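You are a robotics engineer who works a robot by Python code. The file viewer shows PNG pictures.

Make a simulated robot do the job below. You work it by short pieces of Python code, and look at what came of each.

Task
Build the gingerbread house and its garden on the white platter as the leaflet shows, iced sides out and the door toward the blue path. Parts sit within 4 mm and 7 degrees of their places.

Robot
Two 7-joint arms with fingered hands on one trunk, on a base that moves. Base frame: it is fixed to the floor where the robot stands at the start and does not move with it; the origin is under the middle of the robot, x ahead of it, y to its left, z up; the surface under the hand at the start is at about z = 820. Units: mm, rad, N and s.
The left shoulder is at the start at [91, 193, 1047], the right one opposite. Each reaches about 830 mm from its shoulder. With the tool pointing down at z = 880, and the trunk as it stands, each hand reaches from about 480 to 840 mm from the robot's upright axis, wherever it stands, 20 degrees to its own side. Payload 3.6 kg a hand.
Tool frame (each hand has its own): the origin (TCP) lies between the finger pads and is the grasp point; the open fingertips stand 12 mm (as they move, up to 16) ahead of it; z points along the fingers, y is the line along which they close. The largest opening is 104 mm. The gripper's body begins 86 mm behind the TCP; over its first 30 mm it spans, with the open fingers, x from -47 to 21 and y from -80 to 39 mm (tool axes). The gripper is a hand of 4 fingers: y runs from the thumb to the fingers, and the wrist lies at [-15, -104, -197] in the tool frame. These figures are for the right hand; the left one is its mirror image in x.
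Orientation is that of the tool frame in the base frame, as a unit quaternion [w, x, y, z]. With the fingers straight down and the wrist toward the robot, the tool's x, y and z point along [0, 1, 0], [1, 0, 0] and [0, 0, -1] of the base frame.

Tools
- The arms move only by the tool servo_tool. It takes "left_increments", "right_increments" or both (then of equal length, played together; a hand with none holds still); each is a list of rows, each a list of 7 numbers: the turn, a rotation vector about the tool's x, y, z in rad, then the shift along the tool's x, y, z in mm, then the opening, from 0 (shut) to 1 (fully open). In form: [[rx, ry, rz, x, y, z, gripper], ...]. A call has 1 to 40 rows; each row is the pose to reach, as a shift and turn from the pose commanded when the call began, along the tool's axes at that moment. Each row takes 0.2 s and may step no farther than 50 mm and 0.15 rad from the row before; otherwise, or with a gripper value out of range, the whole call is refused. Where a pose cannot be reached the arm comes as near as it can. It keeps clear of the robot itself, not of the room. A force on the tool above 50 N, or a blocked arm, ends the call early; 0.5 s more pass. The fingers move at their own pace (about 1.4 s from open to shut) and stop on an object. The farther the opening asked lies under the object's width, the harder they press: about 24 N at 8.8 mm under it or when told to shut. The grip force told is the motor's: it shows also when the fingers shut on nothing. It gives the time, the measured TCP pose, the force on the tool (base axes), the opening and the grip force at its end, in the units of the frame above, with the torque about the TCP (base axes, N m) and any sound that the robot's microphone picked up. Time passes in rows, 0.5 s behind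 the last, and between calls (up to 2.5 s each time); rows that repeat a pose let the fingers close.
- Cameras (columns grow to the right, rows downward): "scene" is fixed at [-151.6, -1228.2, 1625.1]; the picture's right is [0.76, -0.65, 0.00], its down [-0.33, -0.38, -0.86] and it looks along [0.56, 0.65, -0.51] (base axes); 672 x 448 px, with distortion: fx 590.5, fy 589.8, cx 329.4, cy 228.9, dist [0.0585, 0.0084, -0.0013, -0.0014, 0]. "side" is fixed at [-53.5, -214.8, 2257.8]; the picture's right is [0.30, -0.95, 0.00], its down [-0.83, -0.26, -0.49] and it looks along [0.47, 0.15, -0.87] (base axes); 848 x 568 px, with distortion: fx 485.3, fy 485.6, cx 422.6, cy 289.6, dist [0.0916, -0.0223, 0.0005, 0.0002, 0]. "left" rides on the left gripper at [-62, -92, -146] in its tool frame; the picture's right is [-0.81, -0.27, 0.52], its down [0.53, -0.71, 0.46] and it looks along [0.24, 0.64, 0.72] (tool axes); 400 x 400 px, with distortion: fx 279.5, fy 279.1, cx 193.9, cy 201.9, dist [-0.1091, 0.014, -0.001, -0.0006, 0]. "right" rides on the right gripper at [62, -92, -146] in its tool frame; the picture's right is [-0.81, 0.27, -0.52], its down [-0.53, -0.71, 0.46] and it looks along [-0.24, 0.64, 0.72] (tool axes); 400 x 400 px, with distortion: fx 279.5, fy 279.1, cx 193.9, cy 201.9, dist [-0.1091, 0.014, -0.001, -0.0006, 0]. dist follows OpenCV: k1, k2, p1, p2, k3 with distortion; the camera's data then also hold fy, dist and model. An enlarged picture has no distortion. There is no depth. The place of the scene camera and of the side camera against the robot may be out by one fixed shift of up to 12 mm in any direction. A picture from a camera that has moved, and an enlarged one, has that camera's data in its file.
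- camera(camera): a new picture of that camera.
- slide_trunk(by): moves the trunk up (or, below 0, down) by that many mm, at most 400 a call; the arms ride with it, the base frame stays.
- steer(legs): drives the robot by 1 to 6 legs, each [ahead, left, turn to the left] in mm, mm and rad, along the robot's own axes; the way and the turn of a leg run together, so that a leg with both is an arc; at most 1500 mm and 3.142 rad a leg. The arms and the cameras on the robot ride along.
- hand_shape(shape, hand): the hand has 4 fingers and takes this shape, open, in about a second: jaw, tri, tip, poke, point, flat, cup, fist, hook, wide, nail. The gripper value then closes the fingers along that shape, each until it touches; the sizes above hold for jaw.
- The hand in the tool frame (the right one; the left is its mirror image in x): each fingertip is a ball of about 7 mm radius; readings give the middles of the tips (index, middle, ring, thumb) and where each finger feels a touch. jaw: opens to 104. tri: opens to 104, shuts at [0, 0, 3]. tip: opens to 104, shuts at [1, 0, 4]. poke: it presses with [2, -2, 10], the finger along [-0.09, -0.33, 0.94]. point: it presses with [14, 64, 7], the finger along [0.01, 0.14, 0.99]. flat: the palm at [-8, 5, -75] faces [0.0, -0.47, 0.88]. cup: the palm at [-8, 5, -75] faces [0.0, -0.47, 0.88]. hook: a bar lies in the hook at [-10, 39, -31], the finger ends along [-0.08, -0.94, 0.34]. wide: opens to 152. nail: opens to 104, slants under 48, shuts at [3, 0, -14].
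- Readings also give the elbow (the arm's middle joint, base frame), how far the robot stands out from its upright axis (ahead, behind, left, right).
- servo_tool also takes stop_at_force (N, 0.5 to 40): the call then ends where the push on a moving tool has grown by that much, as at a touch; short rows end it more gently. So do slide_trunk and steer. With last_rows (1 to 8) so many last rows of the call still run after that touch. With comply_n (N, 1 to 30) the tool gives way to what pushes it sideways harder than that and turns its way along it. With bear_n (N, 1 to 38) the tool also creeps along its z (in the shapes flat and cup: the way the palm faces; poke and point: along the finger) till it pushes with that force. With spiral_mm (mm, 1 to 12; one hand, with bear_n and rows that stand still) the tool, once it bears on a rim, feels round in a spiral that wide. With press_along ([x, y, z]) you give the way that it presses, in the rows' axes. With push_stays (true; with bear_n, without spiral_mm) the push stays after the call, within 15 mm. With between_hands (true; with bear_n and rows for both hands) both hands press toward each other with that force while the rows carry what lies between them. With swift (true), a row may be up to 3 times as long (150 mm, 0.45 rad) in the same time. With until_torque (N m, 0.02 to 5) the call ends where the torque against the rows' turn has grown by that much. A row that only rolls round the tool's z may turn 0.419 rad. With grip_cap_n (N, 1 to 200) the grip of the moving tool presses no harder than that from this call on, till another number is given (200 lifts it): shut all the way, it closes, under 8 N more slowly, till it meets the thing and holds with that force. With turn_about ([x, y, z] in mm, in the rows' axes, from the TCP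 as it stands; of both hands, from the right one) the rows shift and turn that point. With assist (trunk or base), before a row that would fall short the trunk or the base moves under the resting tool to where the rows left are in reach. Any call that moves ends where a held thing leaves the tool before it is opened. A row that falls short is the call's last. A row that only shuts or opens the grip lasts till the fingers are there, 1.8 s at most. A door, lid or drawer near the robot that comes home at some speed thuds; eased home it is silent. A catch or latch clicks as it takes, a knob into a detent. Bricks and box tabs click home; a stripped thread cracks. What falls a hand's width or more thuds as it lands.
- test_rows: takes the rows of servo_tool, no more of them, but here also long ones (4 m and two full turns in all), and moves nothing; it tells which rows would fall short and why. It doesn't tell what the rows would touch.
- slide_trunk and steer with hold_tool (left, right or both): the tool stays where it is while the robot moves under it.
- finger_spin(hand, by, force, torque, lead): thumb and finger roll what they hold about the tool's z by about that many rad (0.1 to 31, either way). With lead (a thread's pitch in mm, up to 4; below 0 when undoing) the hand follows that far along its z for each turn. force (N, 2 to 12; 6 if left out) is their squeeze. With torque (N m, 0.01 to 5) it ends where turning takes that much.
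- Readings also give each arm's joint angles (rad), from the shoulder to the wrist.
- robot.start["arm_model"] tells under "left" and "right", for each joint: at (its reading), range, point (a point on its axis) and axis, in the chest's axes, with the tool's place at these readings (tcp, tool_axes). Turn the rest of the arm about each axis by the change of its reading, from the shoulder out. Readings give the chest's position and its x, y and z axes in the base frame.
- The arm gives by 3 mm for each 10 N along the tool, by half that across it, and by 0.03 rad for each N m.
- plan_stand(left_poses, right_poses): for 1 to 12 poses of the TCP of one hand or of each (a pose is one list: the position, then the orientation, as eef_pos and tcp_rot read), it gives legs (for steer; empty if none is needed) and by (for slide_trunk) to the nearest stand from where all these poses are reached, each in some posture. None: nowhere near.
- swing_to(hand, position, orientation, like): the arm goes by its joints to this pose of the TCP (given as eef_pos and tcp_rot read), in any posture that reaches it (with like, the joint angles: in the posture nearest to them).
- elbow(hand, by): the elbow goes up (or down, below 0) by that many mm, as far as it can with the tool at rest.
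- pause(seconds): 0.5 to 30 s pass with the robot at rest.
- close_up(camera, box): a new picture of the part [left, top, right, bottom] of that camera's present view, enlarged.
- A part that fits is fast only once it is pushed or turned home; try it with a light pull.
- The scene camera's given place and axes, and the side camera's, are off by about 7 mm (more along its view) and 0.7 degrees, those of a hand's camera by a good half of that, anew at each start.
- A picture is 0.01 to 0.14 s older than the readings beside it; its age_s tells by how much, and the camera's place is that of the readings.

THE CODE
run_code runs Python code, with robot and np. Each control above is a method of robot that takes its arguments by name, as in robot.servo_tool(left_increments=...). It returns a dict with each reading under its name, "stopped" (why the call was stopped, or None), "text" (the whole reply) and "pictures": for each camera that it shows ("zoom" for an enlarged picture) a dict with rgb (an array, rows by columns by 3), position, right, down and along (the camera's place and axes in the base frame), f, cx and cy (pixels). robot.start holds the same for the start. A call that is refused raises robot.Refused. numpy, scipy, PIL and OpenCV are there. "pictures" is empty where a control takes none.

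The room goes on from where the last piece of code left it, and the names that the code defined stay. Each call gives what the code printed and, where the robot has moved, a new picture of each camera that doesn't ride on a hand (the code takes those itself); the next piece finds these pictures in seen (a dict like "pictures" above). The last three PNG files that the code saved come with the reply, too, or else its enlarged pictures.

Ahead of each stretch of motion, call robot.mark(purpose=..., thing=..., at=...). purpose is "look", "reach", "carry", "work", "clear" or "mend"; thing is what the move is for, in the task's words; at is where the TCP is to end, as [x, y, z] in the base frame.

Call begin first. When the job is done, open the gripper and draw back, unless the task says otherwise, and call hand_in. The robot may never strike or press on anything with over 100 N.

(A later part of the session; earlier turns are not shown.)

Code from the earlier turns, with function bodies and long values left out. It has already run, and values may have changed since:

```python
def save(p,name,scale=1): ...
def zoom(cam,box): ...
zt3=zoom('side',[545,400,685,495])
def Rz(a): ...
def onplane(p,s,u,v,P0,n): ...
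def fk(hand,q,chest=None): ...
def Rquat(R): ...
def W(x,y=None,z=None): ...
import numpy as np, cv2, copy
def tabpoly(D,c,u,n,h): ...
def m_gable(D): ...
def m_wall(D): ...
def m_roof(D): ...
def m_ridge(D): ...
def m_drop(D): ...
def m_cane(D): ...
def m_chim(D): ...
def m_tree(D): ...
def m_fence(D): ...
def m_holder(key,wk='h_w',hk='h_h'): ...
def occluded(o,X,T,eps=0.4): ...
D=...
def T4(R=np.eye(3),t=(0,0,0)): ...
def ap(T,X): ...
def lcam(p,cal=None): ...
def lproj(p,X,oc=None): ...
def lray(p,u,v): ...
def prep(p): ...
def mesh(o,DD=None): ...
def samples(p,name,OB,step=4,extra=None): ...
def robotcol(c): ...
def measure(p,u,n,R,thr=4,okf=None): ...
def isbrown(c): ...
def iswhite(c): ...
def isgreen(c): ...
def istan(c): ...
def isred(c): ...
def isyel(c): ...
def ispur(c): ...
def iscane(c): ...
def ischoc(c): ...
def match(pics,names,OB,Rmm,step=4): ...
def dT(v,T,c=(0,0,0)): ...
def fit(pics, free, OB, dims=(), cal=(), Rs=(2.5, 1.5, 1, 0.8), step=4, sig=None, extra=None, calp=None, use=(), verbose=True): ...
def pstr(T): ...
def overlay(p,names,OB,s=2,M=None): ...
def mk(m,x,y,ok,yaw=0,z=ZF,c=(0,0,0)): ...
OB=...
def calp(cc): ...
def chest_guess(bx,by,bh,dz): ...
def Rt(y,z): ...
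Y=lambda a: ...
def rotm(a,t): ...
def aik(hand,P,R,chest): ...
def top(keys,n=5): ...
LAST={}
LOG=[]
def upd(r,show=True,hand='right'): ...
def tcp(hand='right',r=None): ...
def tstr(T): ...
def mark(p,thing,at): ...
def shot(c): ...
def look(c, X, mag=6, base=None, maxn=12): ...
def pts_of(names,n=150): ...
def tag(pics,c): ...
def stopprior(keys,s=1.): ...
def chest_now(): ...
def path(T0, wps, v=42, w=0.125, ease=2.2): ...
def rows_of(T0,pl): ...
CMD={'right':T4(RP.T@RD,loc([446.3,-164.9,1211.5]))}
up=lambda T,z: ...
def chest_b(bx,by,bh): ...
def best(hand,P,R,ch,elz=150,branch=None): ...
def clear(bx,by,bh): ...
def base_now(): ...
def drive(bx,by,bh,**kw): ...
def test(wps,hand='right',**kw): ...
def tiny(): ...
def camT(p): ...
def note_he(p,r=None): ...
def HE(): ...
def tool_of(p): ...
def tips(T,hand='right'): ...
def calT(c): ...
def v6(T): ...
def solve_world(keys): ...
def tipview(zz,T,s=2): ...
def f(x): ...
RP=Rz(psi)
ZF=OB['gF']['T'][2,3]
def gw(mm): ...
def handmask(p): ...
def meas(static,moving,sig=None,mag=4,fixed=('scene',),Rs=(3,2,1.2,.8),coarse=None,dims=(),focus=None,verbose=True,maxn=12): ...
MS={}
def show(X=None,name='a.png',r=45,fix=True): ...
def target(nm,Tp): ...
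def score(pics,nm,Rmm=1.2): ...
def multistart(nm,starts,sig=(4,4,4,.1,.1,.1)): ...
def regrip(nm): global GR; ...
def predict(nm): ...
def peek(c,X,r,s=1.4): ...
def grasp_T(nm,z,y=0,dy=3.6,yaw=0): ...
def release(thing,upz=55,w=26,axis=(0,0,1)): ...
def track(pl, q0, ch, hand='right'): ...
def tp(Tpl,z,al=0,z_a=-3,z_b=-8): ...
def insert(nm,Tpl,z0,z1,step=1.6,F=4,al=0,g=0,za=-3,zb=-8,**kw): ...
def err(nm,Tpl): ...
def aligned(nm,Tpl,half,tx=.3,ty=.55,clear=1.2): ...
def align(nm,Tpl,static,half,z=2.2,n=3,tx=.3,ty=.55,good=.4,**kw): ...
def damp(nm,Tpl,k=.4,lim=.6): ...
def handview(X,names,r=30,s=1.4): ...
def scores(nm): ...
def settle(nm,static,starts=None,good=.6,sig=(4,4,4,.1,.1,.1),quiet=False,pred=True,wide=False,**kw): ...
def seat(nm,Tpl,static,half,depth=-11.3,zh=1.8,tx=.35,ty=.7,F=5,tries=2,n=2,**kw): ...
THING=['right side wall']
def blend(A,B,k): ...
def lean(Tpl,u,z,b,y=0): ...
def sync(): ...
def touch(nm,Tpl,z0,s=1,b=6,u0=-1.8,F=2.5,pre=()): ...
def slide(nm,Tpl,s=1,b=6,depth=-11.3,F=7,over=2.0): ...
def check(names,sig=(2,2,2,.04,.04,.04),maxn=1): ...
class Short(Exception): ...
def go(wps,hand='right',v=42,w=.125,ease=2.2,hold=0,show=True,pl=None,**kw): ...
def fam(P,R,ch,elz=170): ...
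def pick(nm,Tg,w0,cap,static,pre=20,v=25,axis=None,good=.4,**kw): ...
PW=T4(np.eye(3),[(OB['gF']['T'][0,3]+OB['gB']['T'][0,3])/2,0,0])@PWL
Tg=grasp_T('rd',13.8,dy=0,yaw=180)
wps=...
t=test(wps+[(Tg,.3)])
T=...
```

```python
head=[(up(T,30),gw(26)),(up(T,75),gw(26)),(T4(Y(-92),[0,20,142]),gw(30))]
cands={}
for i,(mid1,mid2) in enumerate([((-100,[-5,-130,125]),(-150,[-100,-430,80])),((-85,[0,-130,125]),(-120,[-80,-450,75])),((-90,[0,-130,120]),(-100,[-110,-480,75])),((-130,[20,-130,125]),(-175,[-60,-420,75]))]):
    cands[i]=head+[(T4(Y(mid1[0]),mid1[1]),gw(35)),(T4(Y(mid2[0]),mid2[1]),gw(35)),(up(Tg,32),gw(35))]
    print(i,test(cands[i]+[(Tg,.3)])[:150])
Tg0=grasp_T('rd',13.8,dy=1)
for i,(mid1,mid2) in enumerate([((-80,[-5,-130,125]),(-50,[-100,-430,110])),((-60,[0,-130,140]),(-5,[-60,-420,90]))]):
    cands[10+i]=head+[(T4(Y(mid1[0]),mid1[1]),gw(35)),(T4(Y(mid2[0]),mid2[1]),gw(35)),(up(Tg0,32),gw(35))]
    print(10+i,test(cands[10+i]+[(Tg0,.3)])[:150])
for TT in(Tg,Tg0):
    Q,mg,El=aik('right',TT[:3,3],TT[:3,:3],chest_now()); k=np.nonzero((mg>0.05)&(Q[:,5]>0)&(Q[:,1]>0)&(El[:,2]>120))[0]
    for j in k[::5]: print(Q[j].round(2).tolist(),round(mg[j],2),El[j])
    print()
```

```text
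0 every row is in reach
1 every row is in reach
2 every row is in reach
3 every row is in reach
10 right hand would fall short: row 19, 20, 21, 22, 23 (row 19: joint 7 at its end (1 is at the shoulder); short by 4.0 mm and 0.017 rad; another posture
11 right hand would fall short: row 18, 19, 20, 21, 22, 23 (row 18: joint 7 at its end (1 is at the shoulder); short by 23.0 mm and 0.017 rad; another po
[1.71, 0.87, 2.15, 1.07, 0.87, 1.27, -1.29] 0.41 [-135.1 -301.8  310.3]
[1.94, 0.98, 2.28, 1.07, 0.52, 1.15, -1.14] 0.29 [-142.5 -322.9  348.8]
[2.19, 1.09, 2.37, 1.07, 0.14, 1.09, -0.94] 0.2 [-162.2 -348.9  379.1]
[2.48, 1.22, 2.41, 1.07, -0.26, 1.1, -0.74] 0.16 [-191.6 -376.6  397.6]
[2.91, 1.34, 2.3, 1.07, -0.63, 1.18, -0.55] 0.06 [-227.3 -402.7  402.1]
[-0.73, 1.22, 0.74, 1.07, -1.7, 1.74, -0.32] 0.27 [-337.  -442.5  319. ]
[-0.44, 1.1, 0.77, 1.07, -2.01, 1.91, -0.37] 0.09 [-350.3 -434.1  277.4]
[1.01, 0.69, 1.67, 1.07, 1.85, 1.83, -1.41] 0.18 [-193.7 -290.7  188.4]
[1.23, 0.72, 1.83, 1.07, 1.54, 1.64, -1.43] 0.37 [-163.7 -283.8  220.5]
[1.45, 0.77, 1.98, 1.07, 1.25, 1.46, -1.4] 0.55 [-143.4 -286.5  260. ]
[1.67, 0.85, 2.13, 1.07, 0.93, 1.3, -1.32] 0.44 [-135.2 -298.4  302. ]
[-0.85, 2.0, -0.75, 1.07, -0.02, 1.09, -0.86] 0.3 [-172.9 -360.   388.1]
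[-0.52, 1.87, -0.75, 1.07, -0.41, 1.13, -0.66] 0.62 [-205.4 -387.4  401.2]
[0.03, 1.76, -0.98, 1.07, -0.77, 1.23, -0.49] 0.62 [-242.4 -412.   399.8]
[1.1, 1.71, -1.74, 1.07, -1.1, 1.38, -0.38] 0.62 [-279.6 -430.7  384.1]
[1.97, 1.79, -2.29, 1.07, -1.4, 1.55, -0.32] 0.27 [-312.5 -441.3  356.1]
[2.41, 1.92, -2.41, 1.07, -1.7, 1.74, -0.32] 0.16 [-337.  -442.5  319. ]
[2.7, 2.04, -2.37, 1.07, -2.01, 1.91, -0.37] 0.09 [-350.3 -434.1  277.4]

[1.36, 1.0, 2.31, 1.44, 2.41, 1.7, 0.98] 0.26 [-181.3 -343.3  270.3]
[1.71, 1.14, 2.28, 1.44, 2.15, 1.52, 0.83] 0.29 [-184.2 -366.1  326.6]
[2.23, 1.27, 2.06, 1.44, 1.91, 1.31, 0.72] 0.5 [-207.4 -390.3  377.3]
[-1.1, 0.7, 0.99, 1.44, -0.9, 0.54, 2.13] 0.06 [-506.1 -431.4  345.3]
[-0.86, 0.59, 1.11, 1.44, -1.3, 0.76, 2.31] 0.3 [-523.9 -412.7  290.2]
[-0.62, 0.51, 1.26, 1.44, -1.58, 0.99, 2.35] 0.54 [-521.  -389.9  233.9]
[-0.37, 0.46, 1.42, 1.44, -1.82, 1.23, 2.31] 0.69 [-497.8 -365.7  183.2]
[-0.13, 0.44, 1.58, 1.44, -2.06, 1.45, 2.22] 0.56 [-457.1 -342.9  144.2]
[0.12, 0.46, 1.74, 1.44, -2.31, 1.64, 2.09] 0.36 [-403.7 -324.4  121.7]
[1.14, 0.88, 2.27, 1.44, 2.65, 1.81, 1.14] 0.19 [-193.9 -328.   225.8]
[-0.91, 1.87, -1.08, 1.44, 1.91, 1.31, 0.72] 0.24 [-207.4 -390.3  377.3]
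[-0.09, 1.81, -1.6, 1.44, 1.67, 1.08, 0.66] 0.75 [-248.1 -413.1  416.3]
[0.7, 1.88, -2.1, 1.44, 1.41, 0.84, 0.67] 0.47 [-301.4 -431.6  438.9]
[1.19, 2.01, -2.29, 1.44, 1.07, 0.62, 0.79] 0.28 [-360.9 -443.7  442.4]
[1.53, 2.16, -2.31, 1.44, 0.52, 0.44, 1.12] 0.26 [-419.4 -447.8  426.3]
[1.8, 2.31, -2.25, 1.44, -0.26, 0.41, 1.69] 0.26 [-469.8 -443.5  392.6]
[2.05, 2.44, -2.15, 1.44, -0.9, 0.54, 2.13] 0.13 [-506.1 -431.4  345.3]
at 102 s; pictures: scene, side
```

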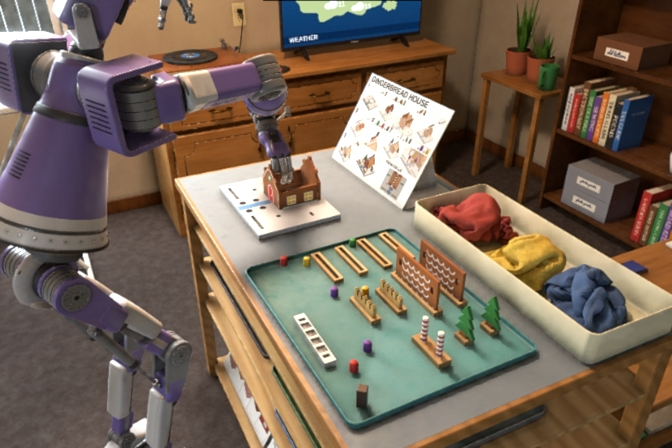

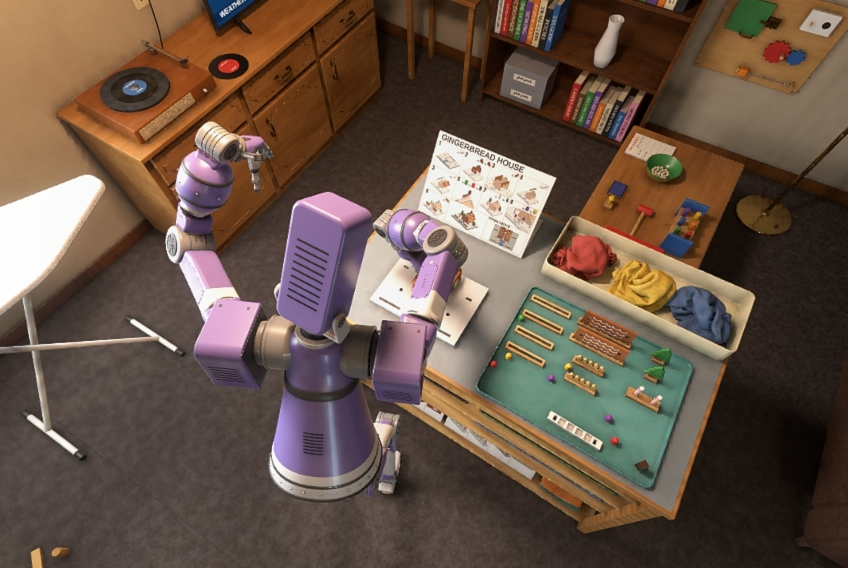

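```python
go(cands[0]); print(LAST['right_joint angles'])
T=meas(['rd','p1','f1','hf1','p2','re2','ch'],[],focus=Tg[:3,3]+[0,-40,0])
M=fit(MS['H'],{'rd':[1,1,.3,.003,.003,.01]},OB,dims=['d_w','d_hw','d_hy','d_hl','d_p','d_s','d_l'],Rs=(1,.6),step=5); print({k:round(D[k],2) for k in D if k[:2]=='d_'})
OB['w1']['T']=tp(PW,-11.5); check(['w1','w2','gF','gB'])
print('rim',[ (lambda o,d:o+d*(-4-o[2])/d[2])(*lray(zt3,u/1.8,v/1.8)) for u,v in[(500,585),(500,597),(496,608)]])
save(np.hstack([overlay(MS['b'],MS['names'],OB,1.4),handview(ap(OB['rd']['T'],[0,-50,10]),MS['names'],45)]),'a.png')
```

```text
t=106.9  [-207.6 -577.6 27.8 | yaw 178.2 p -0.3 r 0.2] F [-0.6  0.2  0.3] M [0.01, 0.03, 0.04] w 33.6 gf 0.1
[2.007, 1.848, -2.166, 1.114, -1.513, 1.681, -0.302]
tool [-205.8 -577.4 28.5 | yaw 178.2 p -0.4 r 0.3] camoff [-0.3  0.2 -0.3] [0.07, 0.02, 0.0]
no edges
{'d_h': 13.57, 'd_w': 12.24, 'd_l': 78.01, 'd_hw': 7.57, 'd_hy': 60.02, 'd_hl': 4.55, 'd_p': 9.55, 'd_s': 25.99}
w1 [0.1 55.4 -11.7 | yaw -89.3 p -0.4 r 0.1] sd [0.47, 0.73, 0.57, 1.25, 1.27, 0.47] {'scene': '30/94 0.54', 'side': '89/96 0.26'}
w2 [-1.2 -56.7 -12.3 | yaw 90.0 p 1.0 r 0.5] sd [1.03, 0.54, 1.7, 0.6, 1.49, 0.34] {'side': '100/118 0.15'}
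gF [-60.7 -0.5 -11.1 | yaw 0.1 p 0.0 r -0.0] sd [0.34, 0.22, 0.59, 0.18, 0.29, 0.16] {'scene': '13/336 0.64', 'side': '312/324 0.14'}
gB [60.9 -0.1 -11.7 | yaw 179.4 p 0.1 r 0.3] sd [0.23, 0.18, 0.19, 0.19, 0.28, 0.2] {'scene': '125/304 0.19', 'side': '283/296 0.16'}
rim [array([-248.8, -637. ,   -4. ]), array([-251.6, -638.1,   -4. ]), array([-254.7, -638.3,   -4. ])]
at 107 s; pictures: scene, side, a.png
```

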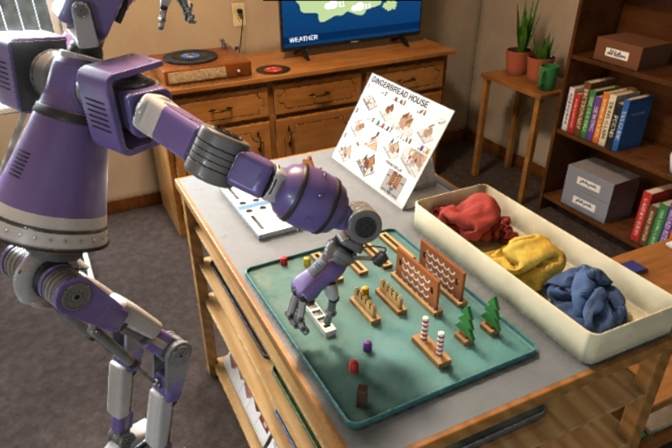

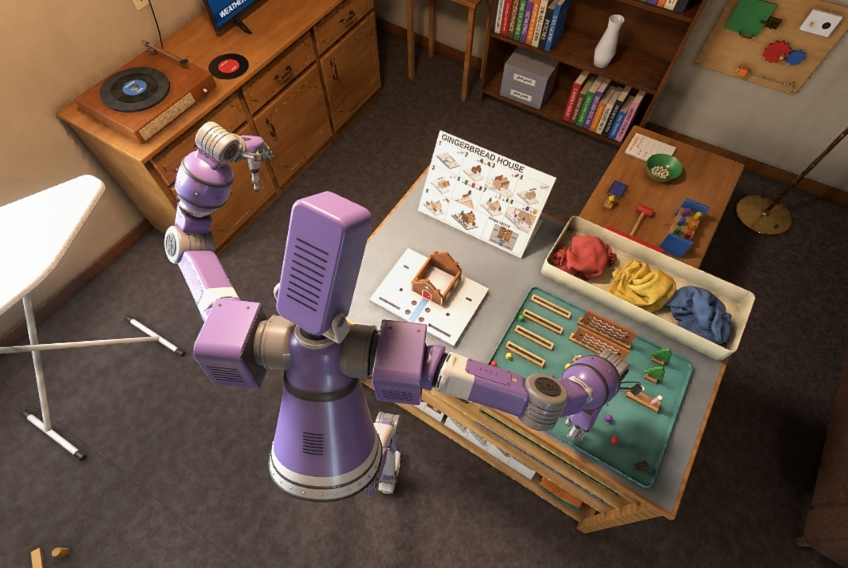

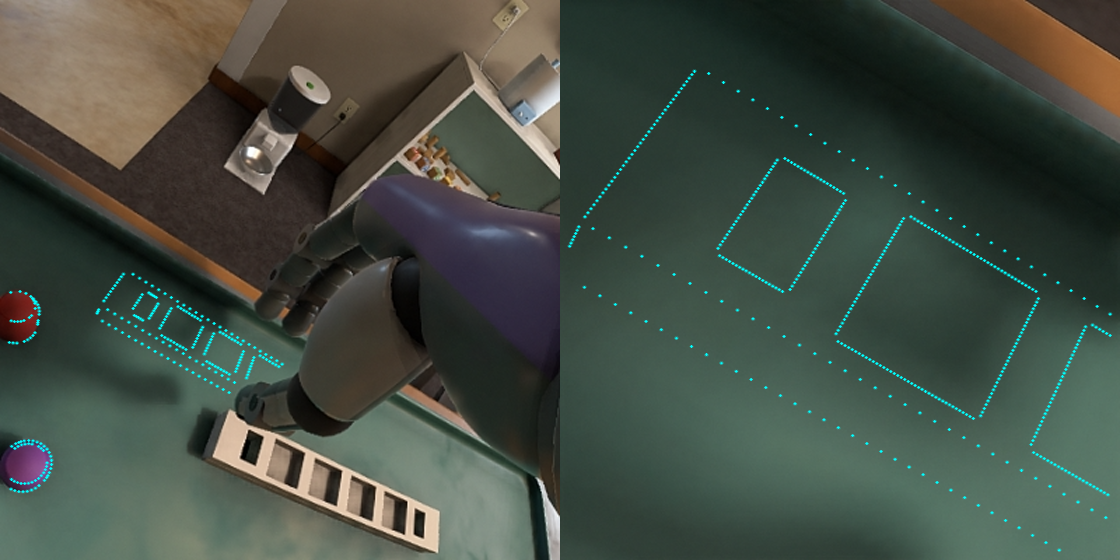

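```python
z1=zoom('scene',[265,270,405,385]); z1['cam']='scene'; z2=zoom('side',[490,360,640,470]); z2['cam']='side'; z3=zoom('right',[120,230,340,400]); z3['cam']=MS['key']
save(np.hstack([overlay(z1,['rd','p1','p2','re2'],OB,1.25),cv2.resize(z3['rgb'],(560,560))]),'a.png')
print(LOG[-1]['text'][LOG[-1]['text'].find('right_elbow'):][:500])
```

```text
right_elbow: [324.3, -365.6, 1199.6]
right joints allow a turn about the tool's z of: [0.698, -4.887]
trunk travel left (down, up): [-446.0, 91.0]
robot x, y, heading: [229.7, 122.2, 0.184]
stands out: [612.0, 260.0, 473.0, 793.0]
chest position: [271.4, 131.4, 1225.8]
chest axes: [[0.9009, 0.1716, -0.3986], [-0.1872, 0.9823, -0.0001], [0.3916, 0.0747, 0.9171]]
at 107 s; pictures: a.png
```

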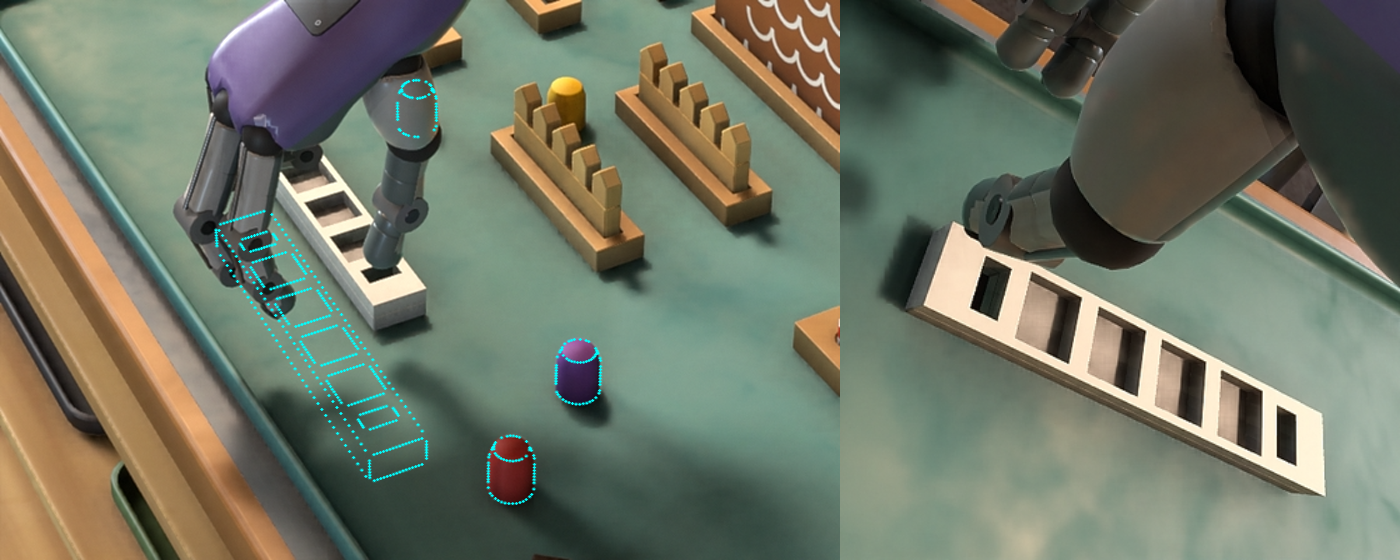

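```python
def lonz(p,u,v,z):
    o,d=lray(p,u,v); return o+d*(z-o[2])/d[2]
k=400/560; A=lonz(z3,(952-840)*k,222*k,-1); B=lonz(z3,(1322-840)*k,414*k,-1); C=lonz(z3,(1325-840)*k,495*k,-1); E=lonz(z3,(922-840)*k,300*k,-1); print(A,B,C,E)
cen=(A+B+C+E)/4; d=(B+C-A-E); OB['rd']['T']=T4(Rz(np.arctan2(-d[0],d[1])),[cen[0],cen[1],ZF])
H=look('right',pts_of(['rd']),base=MS['b'],mag=6,maxn=10)
for p in H+[z1]: p['caps']=MS['b']['caps']
for p in H: p['cam']=MS['key']
fit(H+[z1],{'rd':[3,3,0,0,0,.05]},OB,Rs=(3,2,1,.7)); fit(H,{'rd':[3,3,2,.02,.02,.05]},OB,dims=['d_w','d_hw','d_hl','d_p'],Rs=(1,.6)); print({k:round(D[k],2) for k in D if k[:2]=='d_'})
save(np.hstack([overlay(z2,['rd','p1','y1','y2','re1','f1'],OB,1),cv2.resize(overlay(z3,['rd'],OB,1.43),(572,572))]),'a.png')
```

```text
[-183.8 -578.1   -1. ] [-181.1 -423.    -1. ] [-157.3 -423.4   -1. ] [-160.9 -579.2   -1. ]
rd [-170.5 -500.5 -14.5 | yaw -1.1 p 0.0 r 0.0] sd [0.02, 0.02, 0.02] {'right42': '1314/1571 0.14', 'scene': '159/201 0.09'}
rd [-170.9 -499.9 -15.5 | yaw -1.1 p 0.0 r -0.1] sd [0.06, 0.12, 0.16, 0.07, 0.2, 0.03] {'right42': '1338/1580 0.02'}
{'d_h': 13.57, 'd_w': 12.2, 'd_l': 78.01, 'd_hw': 7.63, 'd_hy': 60.02, 'd_hl': 4.68, 'd_p': 9.67, 'd_s': 25.99}
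at 107 s; pictures: a.png
```

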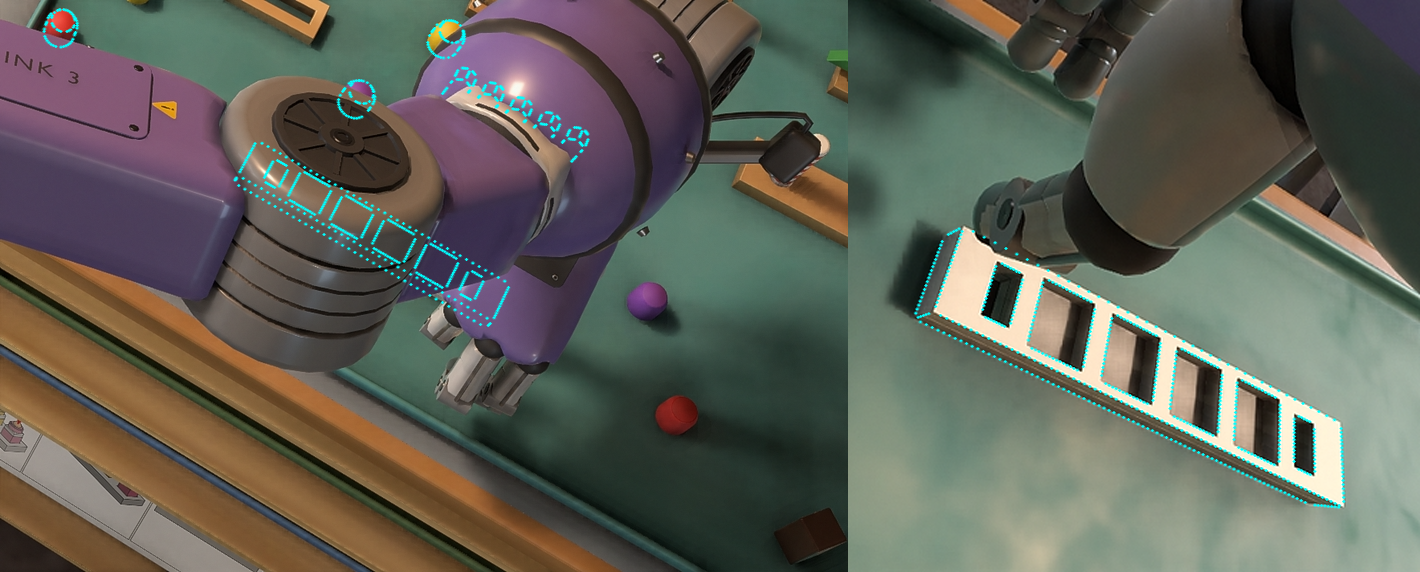

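```python
OB['rd']['T']=T4(Rz(np.radians(-1.1)),[-170.6,-500.3,ZF])
Tg=grasp_T('rd',13.8,dy=0,yaw=180)
for TT in(CMD['right'],up(Tg,30),Tg,up(Tg,120)):
    Q,mg,El=aik('right',TT[:3,3],TT[:3,:3],chest_now()); k=np.nonzero((mg>0.0)&(Q[:,5]>0)&(Q[:,1]>0)&(Q[:,2]<0)&(El[:,2]>120))[0]
    print(TT[:3,3],[ (Q[j][[0,1,2,5]].round(2).tolist(),int(El[j][2])) for j in k[::3]])
print(test([(up(Tg,32),gw(35)),(Tg,gw(35)),(up(Tg,100),0)])); tiny()
```

```text
[-205.8 -577.4   28.5] [([-1.13, 2.21, -0.97, 1.19], 365), ([-0.98, 2.14, -0.92, 1.14], 386), ([-0.82, 2.08, -0.88, 1.11], 403), ([-0.64, 2.01, -0.86, 1.12], 416), ([-0.43, 1.94, -0.87, 1.15], 423), ([-0.18, 1.87, -0.93, 1.2], 425), ([0.16, 1.81, -1.07, 1.27], 421), ([0.61, 1.77, -1.33, 1.36], 412), ([1.15, 1.77, -1.68, 1.46], 398), ([1.65, 1.8, -1.99, 1.57], 379), ([2.03, 1.85, -2.18, 1.69], 357), ([2.31, 1.91, -2.26, 1.8], 332), ([2.53, 1.98, -2.29, 1.91], 306)]
[-170.6 -500.3   29.3] [([-1.11, 2.47, -1.02, 1.16], 373), ([-0.97, 2.4, -0.95, 1.09], 401), ([-0.83, 2.32, -0.88, 1.04], 423), ([-0.68, 2.24, -0.82, 1.03], 440), ([-0.52, 2.15, -0.78, 1.04], 451), ([-0.35, 2.06, -0.77, 1.09], 455), ([-0.14, 1.97, -0.79, 1.17], 453), ([0.13, 1.88, -0.87, 1.26], 443), ([0.51, 1.81, -1.08, 1.38], 427), ([1.07, 1.77, -1.46, 1.5], 405), ([1.69, 1.79, -1.9, 1.63], 379), ([2.16, 1.85, -2.19, 1.77], 349), ([2.47, 1.93, -2.32, 1.91], 317)]
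[-170.6 -500.3   -0.7] [([-1.12, 2.41, -0.9, 1.1], 367), ([-0.99, 2.33, -0.82, 1.04], 390), ([-0.86, 2.24, -0.75, 1.01], 409), ([-0.72, 2.15, -0.69, 1.01], 422), ([-0.57, 2.05, -0.65, 1.05], 429), ([-0.4, 1.95, -0.64, 1.11], 429), ([-0.17, 1.86, -0.68, 1.19], 423), ([0.19, 1.77, -0.86, 1.3], 411), ([0.85, 1.71, -1.34, 1.41], 393), ([1.71, 1.72, -2.02, 1.54], 370), ([2.24, 1.8, -2.37, 1.67], 343), ([2.53, 1.89, -2.49, 1.8], 314), ([2.74, 1.99, -2.51, 1.93], 283)]
[-170.6 -500.3  119.3] [([-0.84, 2.53, -1.22, 1.22], 441), ([-0.69, 2.48, -1.16, 1.16], 470), ([-0.53, 2.42, -1.1, 1.13], 494), ([-0.37, 2.36, -1.05, 1.13], 511), ([-0.2, 2.29, -1.01, 1.16], 520), ([-0.02, 2.21, -0.99, 1.22], 522), ([0.18, 2.14, -1.0, 1.31], 517), ([0.41, 2.07, -1.03, 1.41], 503), ([0.68, 2.0, -1.11, 1.53], 483), ([0.99, 1.95, -1.24, 1.66], 457), ([1.37, 1.92, -1.43, 1.8], 426), ([1.77, 1.92, -1.65, 1.94], 391), ([-0.9, 2.55, -1.25, 1.25], 431)]
every row is in reach
at 107 s; pictures: scene, side, n.png
```

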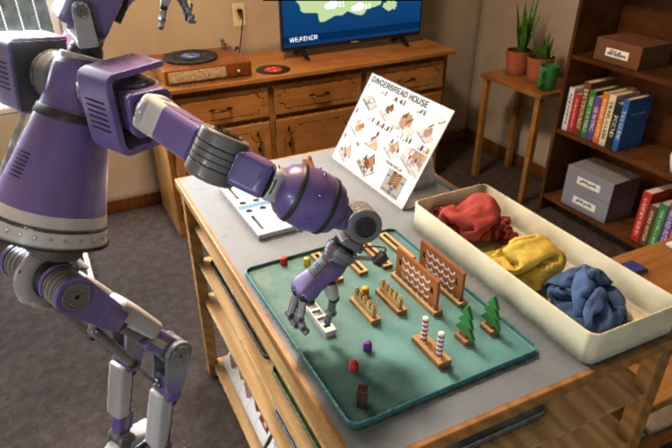

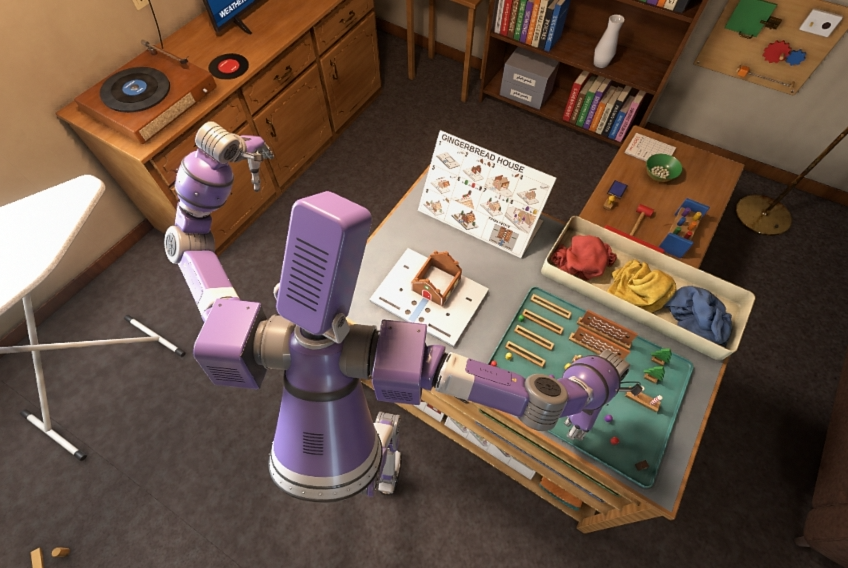

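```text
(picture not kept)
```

```python
mark('mend','ridge',Tg[:3,3])
go([(up(Tg,30),gw(36))],v=22)
T=meas(['rd','p1','f1','hf1','p2','re2'],[],focus=Tg[:3,3]+[0,-40,0]); print(LAST['right_joint angles'])
if np.linalg.norm(T[:3,3]-up(Tg,30)[:3,3])<5:
    mark('reach','ridge',Tg[:3,3]); CMD['right']=blend(up(Tg,30),T,.6)
    go([(up(Tg,15),gw(36)),(Tg,gw(36))],v=10,stop_at_force=5)
    go([(CMD['right'],0)],grip_cap_n=16); print(LAST['right_fingertips'],LAST.get('right_touch'),LAST['right_joint angles'])
    T=settle('rd',['p1','f1','hf1','p2','re2'],pred=False,good=.4,focus=Tg[:3,3]+[0,-60,0])
tiny()
```

```text
t=108.5  [-171.8 -503.8 33.1 | yaw 178.6 p -0.0 r -0.2] F [ 0.2 -0.1 -0.4] M [-0.03, -0.01, -0.01] w 34.5 gf 0.1
tool [-171.1 -503.3 33.4 | yaw 178.7 p -0.1 r -0.1] camoff [-1.3  0.5 -0. ] [-0.01, 0.01, 0.03]
[1.977, 1.826, -2.072, 1.36, -1.484, 1.726, -0.044]
at 108 s; pictures: scene, side, n.png
```

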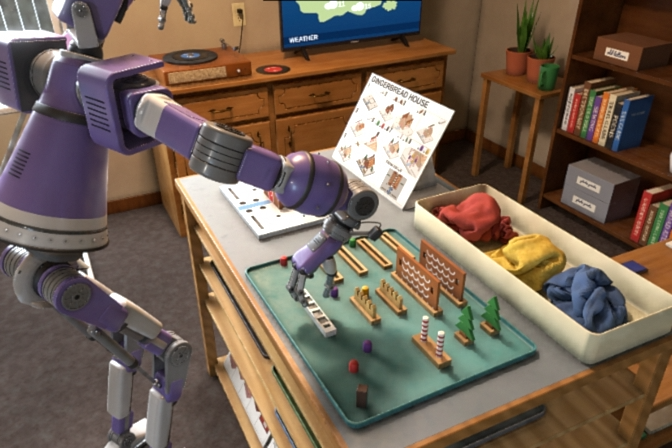

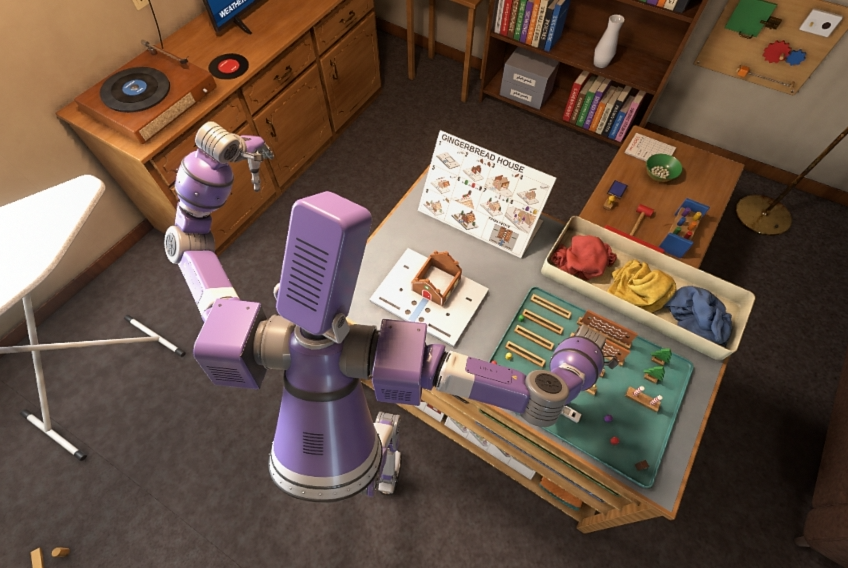

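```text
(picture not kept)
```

```python
mark('reach','ridge',Tg[:3,3]); CMD['right']=blend(up(Tg,30),T,.75)
go([(up(Tg,15),gw(36)),(Tg,gw(36))],v=6,stop_at_force=4)
T=meas(['rd','p1','f1','hf1','p2','re2'],[],focus=Tg[:3,3]+[0,-40,0]); tiny()
if abs(T[2,3]-Tg[2,3])<1.6:
    go([(T,0)],grip_cap_n=16); print(LAST['right_fingertips'],LAST.get('right_touch'),LAST['right_joint angles'])
    T=settle('rd',['p1','f1','hf1','p2','re2'],pred=False,good=.4,focus=Tg[:3,3]+[0,-60,0])
```

```text
t=110.3  [-172.3 -500.3 0.7 | yaw 179.1 p 0.0 r 0.0] F [ 0.2 -0.3  0.2] M [0.02, -0.01, 0.01] w 34.5 gf 0.0
tool [-171.5 -499.7 1.2 | yaw 179.1 p -0.1 r -0.1] camoff [-1.2  0.3 -1.1] [-0.01, -0.0, -0.07]
at 110 s; pictures: scene, side, n.png
```

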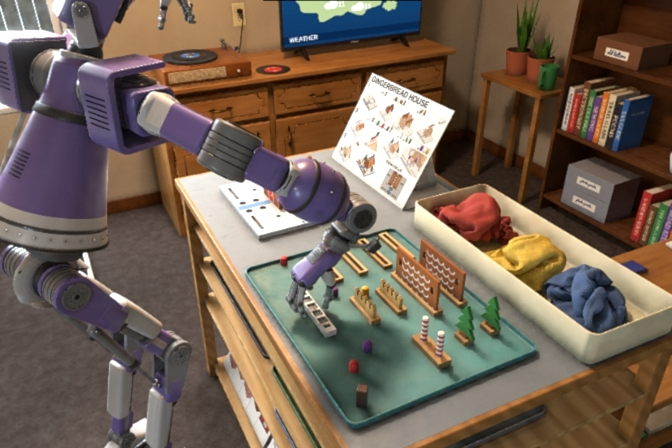

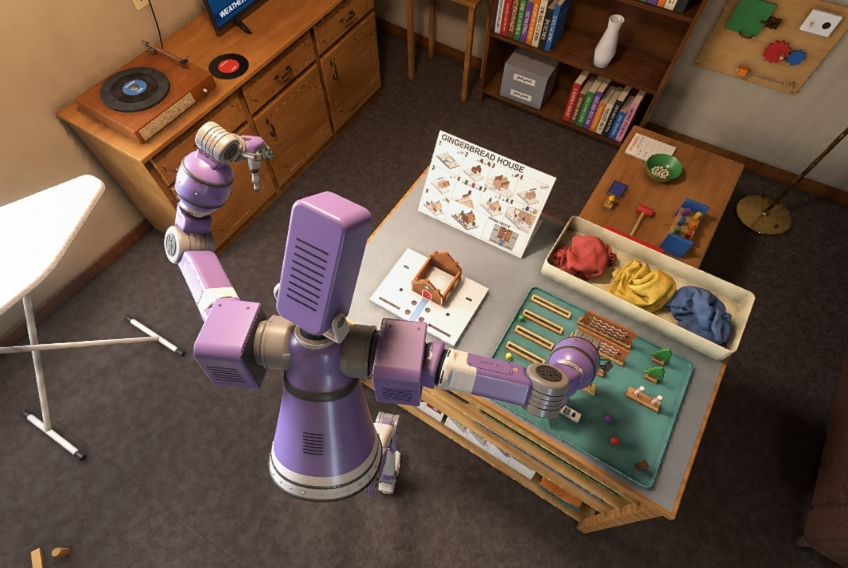

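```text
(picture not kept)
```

```python
T2=T4(T[:3,:3],[Tg[0,3],Tg[1,3],Tg[2,3]-.4])
go(None,pl=[(T2,gw(33)),(T2,0)],grip_cap_n=16); print(LAST['right_fingertips'],LAST.get('right_touch'),LAST['right_joint angles'])
T=settle('rd',['p1','f1','hf1','p2','re2'],pred=False,good=.4,focus=Tg[:3,3]+[0,-60,0]); tiny()
PR=T4(Rz(np.pi/2),[0,0,102.6])
Th=target('rd',up(PR,60)); print(tstr(Th))
q1=np.array(LAST['right_joint angles']); ch=chest_now()
m,q2,e=fam(Th[:3,3],Th[:3,:3],ch); print(m,q2)
for z in(70,110):
    Q,mg,El=aik('right',up(T,z)[:3,3],T[:3,:3],ch); i=(np.linalg.norm(Q-q1,axis=1)+(mg<0)*9).argmin(); qa=Q[i]; print(z,qa)
    print([fk('right',qa+(q2-qa)*s,ch)[0].round(0).tolist() for s in np.linspace(0,1,9)])
```

```text
t=111.6  [-172.2 -500.3 -2.3 | yaw 179.1 p -0.1 r -0.1] F [0.1 0.1 0.3] M [-0.01, -0.03, 0.02] w 20.1 gf 15.9
[[8.8, 17.3, 3.1], [-9.2, 16.4, 4.0], [-25.5, -7.5, -58.5], [1.3, -16.6, 2.9]] [[8.8, 13.3, 3.4], [-9.3, 11.8, 3.3], None, [0.3, -12.3, 2.7]] [1.939, 1.749, -2.192, 1.307, -1.405, 1.583, -0.061]
rd [-170.1 -499.9 -14.2 | yaw -1.3 p -0.7 r 0.2] {'h': 0.39, 'sc': 0.52, 'si': 0.02} tool [-170.7 -499.5 -1.9 | yaw 179.2 p -0.5 r -0.3] slip [0.4 0.4 0.2 | yaw -0.2 p -0.7 r 0.2]
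[-0.4 -0.4 174.9 | yaw -89.6 p -1.2 r -0.1]
0.25386570166728206 [ 2.4  0.5 -2.3  1.6 -1.3  1.8 -0.2]
70 [ 2.   1.9 -1.9  1.4 -1.5  1.9 -0. ]
[[-171.0, -499.0, 68.0], [-107.0, -436.0, 65.0], [-55.0, -367.0, 70.0], [-17.0, -296.0, 82.0], [7.0, -226.0, 99.0], [19.0, -160.0, 119.0], [21.0, -100.0, 139.0], [13.0, -46.0, 158.0], [-0.0, -0.0, 175.0]]
110 [ 1.9  1.9 -1.8  1.5 -1.5  2.  -0. ]
[[-171.0, -499.0, 108.0], [-107.0, -435.0, 98.0], [-57.0, -366.0, 97.0], [-19.0, -294.0, 104.0], [4.0, -224.0, 115.0], [16.0, -157.0, 130.0], [18.0, -97.0, 146.0], [11.0, -45.0, 161.0], [-0.0, -0.0, 175.0]]
at 112 s; pictures: scene, side, n.png
```

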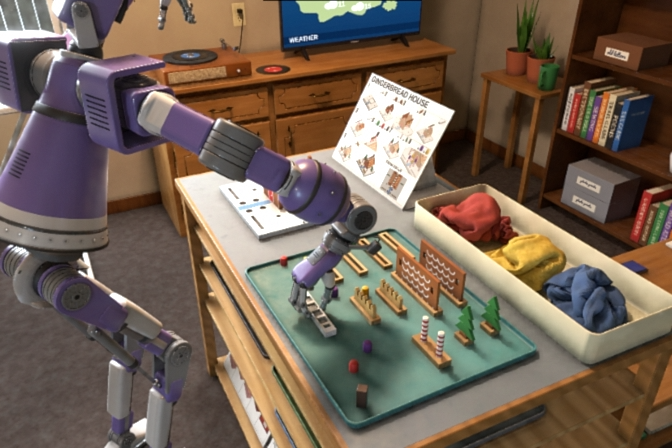

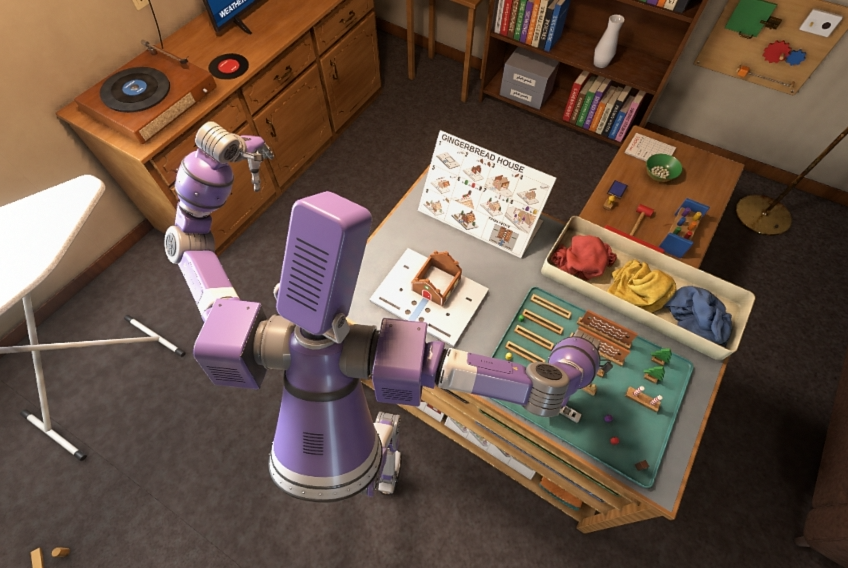

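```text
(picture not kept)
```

```python
def swing(Tt,like,hand='right'):
    r=upd(robot.swing_to(hand=hand,position=[float(v) for v in W(Tt[:3,3])],orientation=Rquat(RP@Tt[:3,:3]),like=[float(v) for v in like]),hand=hand); CMD[hand]=Tt.copy()
    if r['stopped']: raise Short(r['stopped'])
    return r
THING[0]='ridge'; mark('carry','ridge',target('rd',PR)[:3,3])
go([(up(T,90),0)],v=28)
swing(Th,q2); print(LAST['right_joint angles'],LAST['right_fingertips'])
CMD['right']=blend(Th,tool_of(shot('right')),.6)
go([(target('rd',up(PR,17)),0)],v=15)
T=settle('rd',['plat','w1','w2'],good=.45)
fit(MS['H']+MS['F'],{'gF':[1,1,1,.02,.02,.02],'gB':[1,1,1,.02,.02,.02]},OB,Rs=(1.5,1,.7))
def tabs(): return [ap(OB[g]['T'],[0,0,D['g_ht']+D['g_th']]) for g in('gF','gB')]
print(tabs()); MS['names']+=['gF','gB']; show()
```

```text
t=113.0  [-172.1 -501.4 89.8 | yaw 179.3 p 0.2 r -0.1] F [ 0.6 -0.2  0. ] M [-0.02, -0.0, -0.01] w 19.6 gf 16.1
t=116.1  [-0.5 -0.2 176.1 | yaw -89.5 p -1.1 r -0.2] F [-0.4 -0.1 -0.5] M [0.04, -0.0, 0.03] w 19.6 gf 16.3
[2.436, 0.48, -2.25, 1.628, -1.304, 1.777, -0.222] [[8.8, 16.9, 4.1], [-9.2, 16.4, 4.0], [-25.8, -4.9, -64.9], [-0.4, -16.4, 2.0]]
t=117.4  [0.8 -1.8 130.7 | yaw -89.7 p -1.1 r -0.2] F [-0.   0.2 -1.1] M [0.01, -0.02, -0.03] w 19.6 gf 15.7
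rd [0.4 -2.1 118.9 | yaw 90.0 p -0.8 r -0.5] {'h': 0.85, 'sc': 0.58, 'si': 0.05} tool [0.0 -2.1 131.9 | yaw -89.7 p -0.8 r 0.0] slip [-0.4 0.0 -0.6 | yaw 0.1 p -0.4 r -0.4]
gF [-60.0 -0.4 -10.9 | yaw 0.4 p -0.5 r 0.2] sd [0.12, 0.05, 0.12, 0.07, 0.16, 0.1] {'right46': '553/590 0.06', 'scene': '161/196 0.36', 'side': '73/181 0.20'}
gB [60.6 0.2 -11.6 | yaw -180.0 p 0.3 r 0.3] sd [0.07, 0.09, 0.13, 0.13, 0.07, 0.06] {'right46': '626/723 0.07', 'scene': '199/203 0.24'}
[array([-61.2,  -0.9, 113.6]), array([ 60. ,   0.8, 112.9])]
at 117 s; pictures: scene, side, a.png
```

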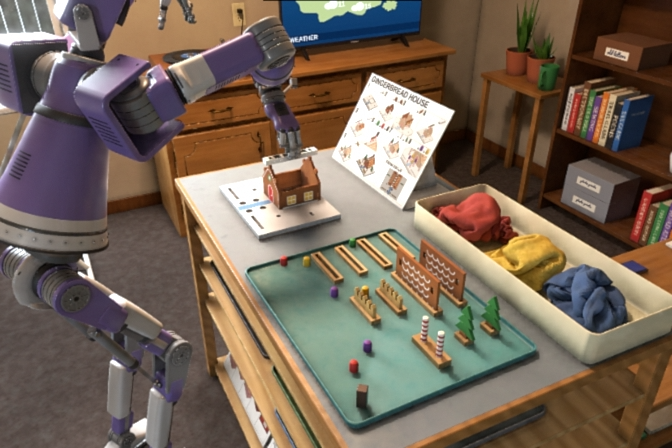

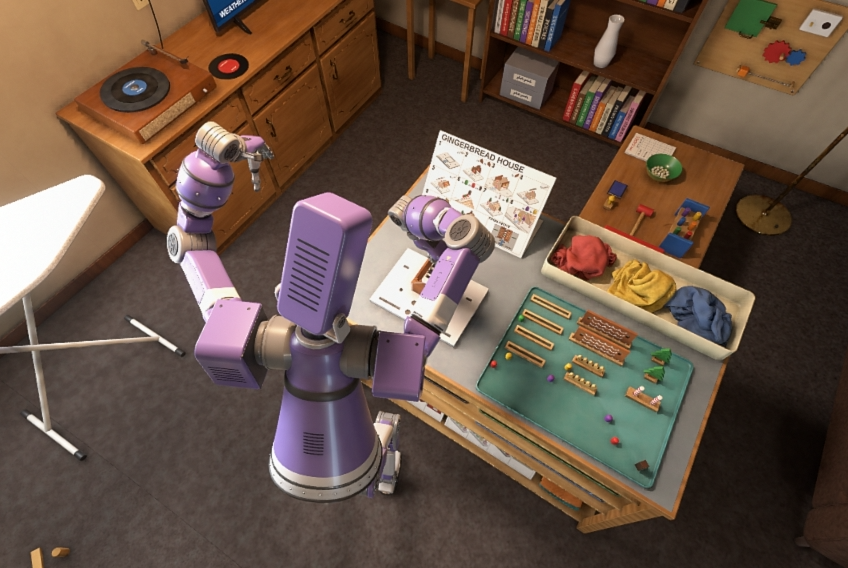

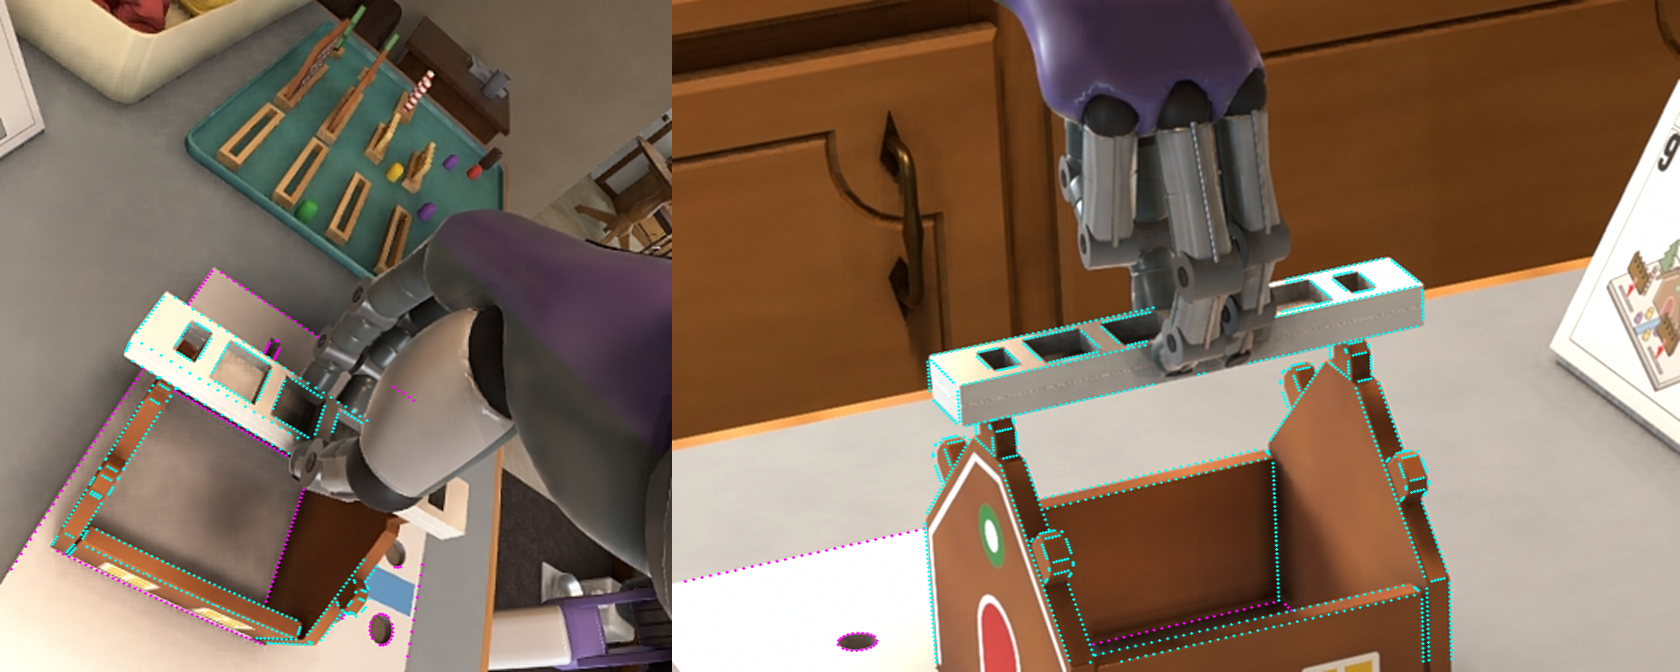

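```python
for g,yw in(('gF',0),('gB',np.pi)): OB[g]['T']=T4(Rz(yw),[60.2*(1 if g=='gB' else -1),0,-11.3])
fit(MS['F']+MS['H'],{'gF':[1,1,.3,0,.003,.01],'gB':[1,1,.3,0,.003,.01]},OB,Rs=(1.5,1,.7)); tb=tabs(); print(tb)
PR=T4(Rz(np.pi/2+np.arctan2(tb[1][1]-tb[0][1],120)),[(tb[0][0]+tb[1][0])/2,(tb[0][1]+tb[1][1])/2,102.8])
insert('rd',damp('rd',PR,.3,.5),15.5,-3,step=1.3,F=3)
T=settle('rd',['plat','w1','w2'],good=.45); tiny()
```

```text
gF [-60.5 -0.2 -11.2 | yaw 0.4 p -0.2 r -0.0] sd [0.09, 0.05, 0.12, 0.11, 0.09] {'scene': '160/196 0.35', 'side': '82/188 0.29', 'right46': '487/584 0.08'}
gB [60.1 -0.3 -11.1 | yaw 179.9 p 0.0 r -0.0] sd [0.06, 0.06, 0.11, 0.06, 0.06] {'scene': '204/205 0.22', 'right46': '591/643 0.14'}
[array([-60.9,  -0.2, 113.3]), array([ 60. ,  -0.3, 113.4])]
t=121.2 STOP:stopped in row 16  force [-1.9 -0.3 115.6 | yaw -89.8 p -2.0 r -0.7] F [-0.8  0.   0.5] M [-0.0, 0.05, 0.04] w 19.9 gf 16.0
  part (pred) [0.8 -0.1 104.0 | yaw 89.8 p 0.1 r -0.2]
rd [-0.5 0.7 102.7 | yaw 89.9 p 0.6 r 0.1] {'h': 0.84, 'sc': 0.71, 'si': 0.18} tool [-0.3 0.5 115.1 | yaw -89.7 p -1.9 r -0.7] slip [0.4 0.4 0.6 | yaw -0.0 p 0.4 r -0.1]
at 121 s; pictures: scene, side, n.png
```

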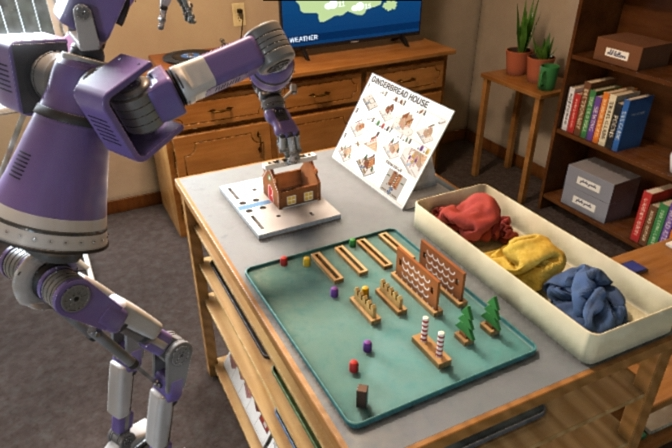

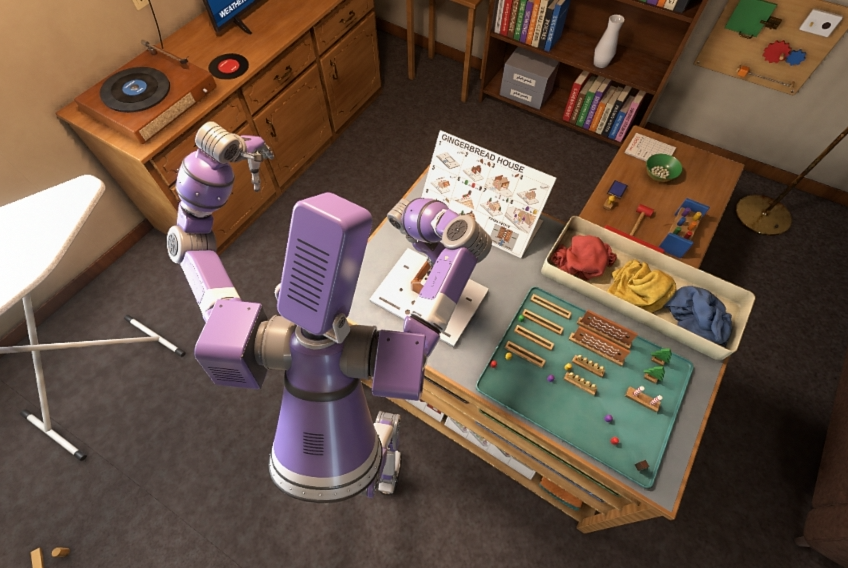

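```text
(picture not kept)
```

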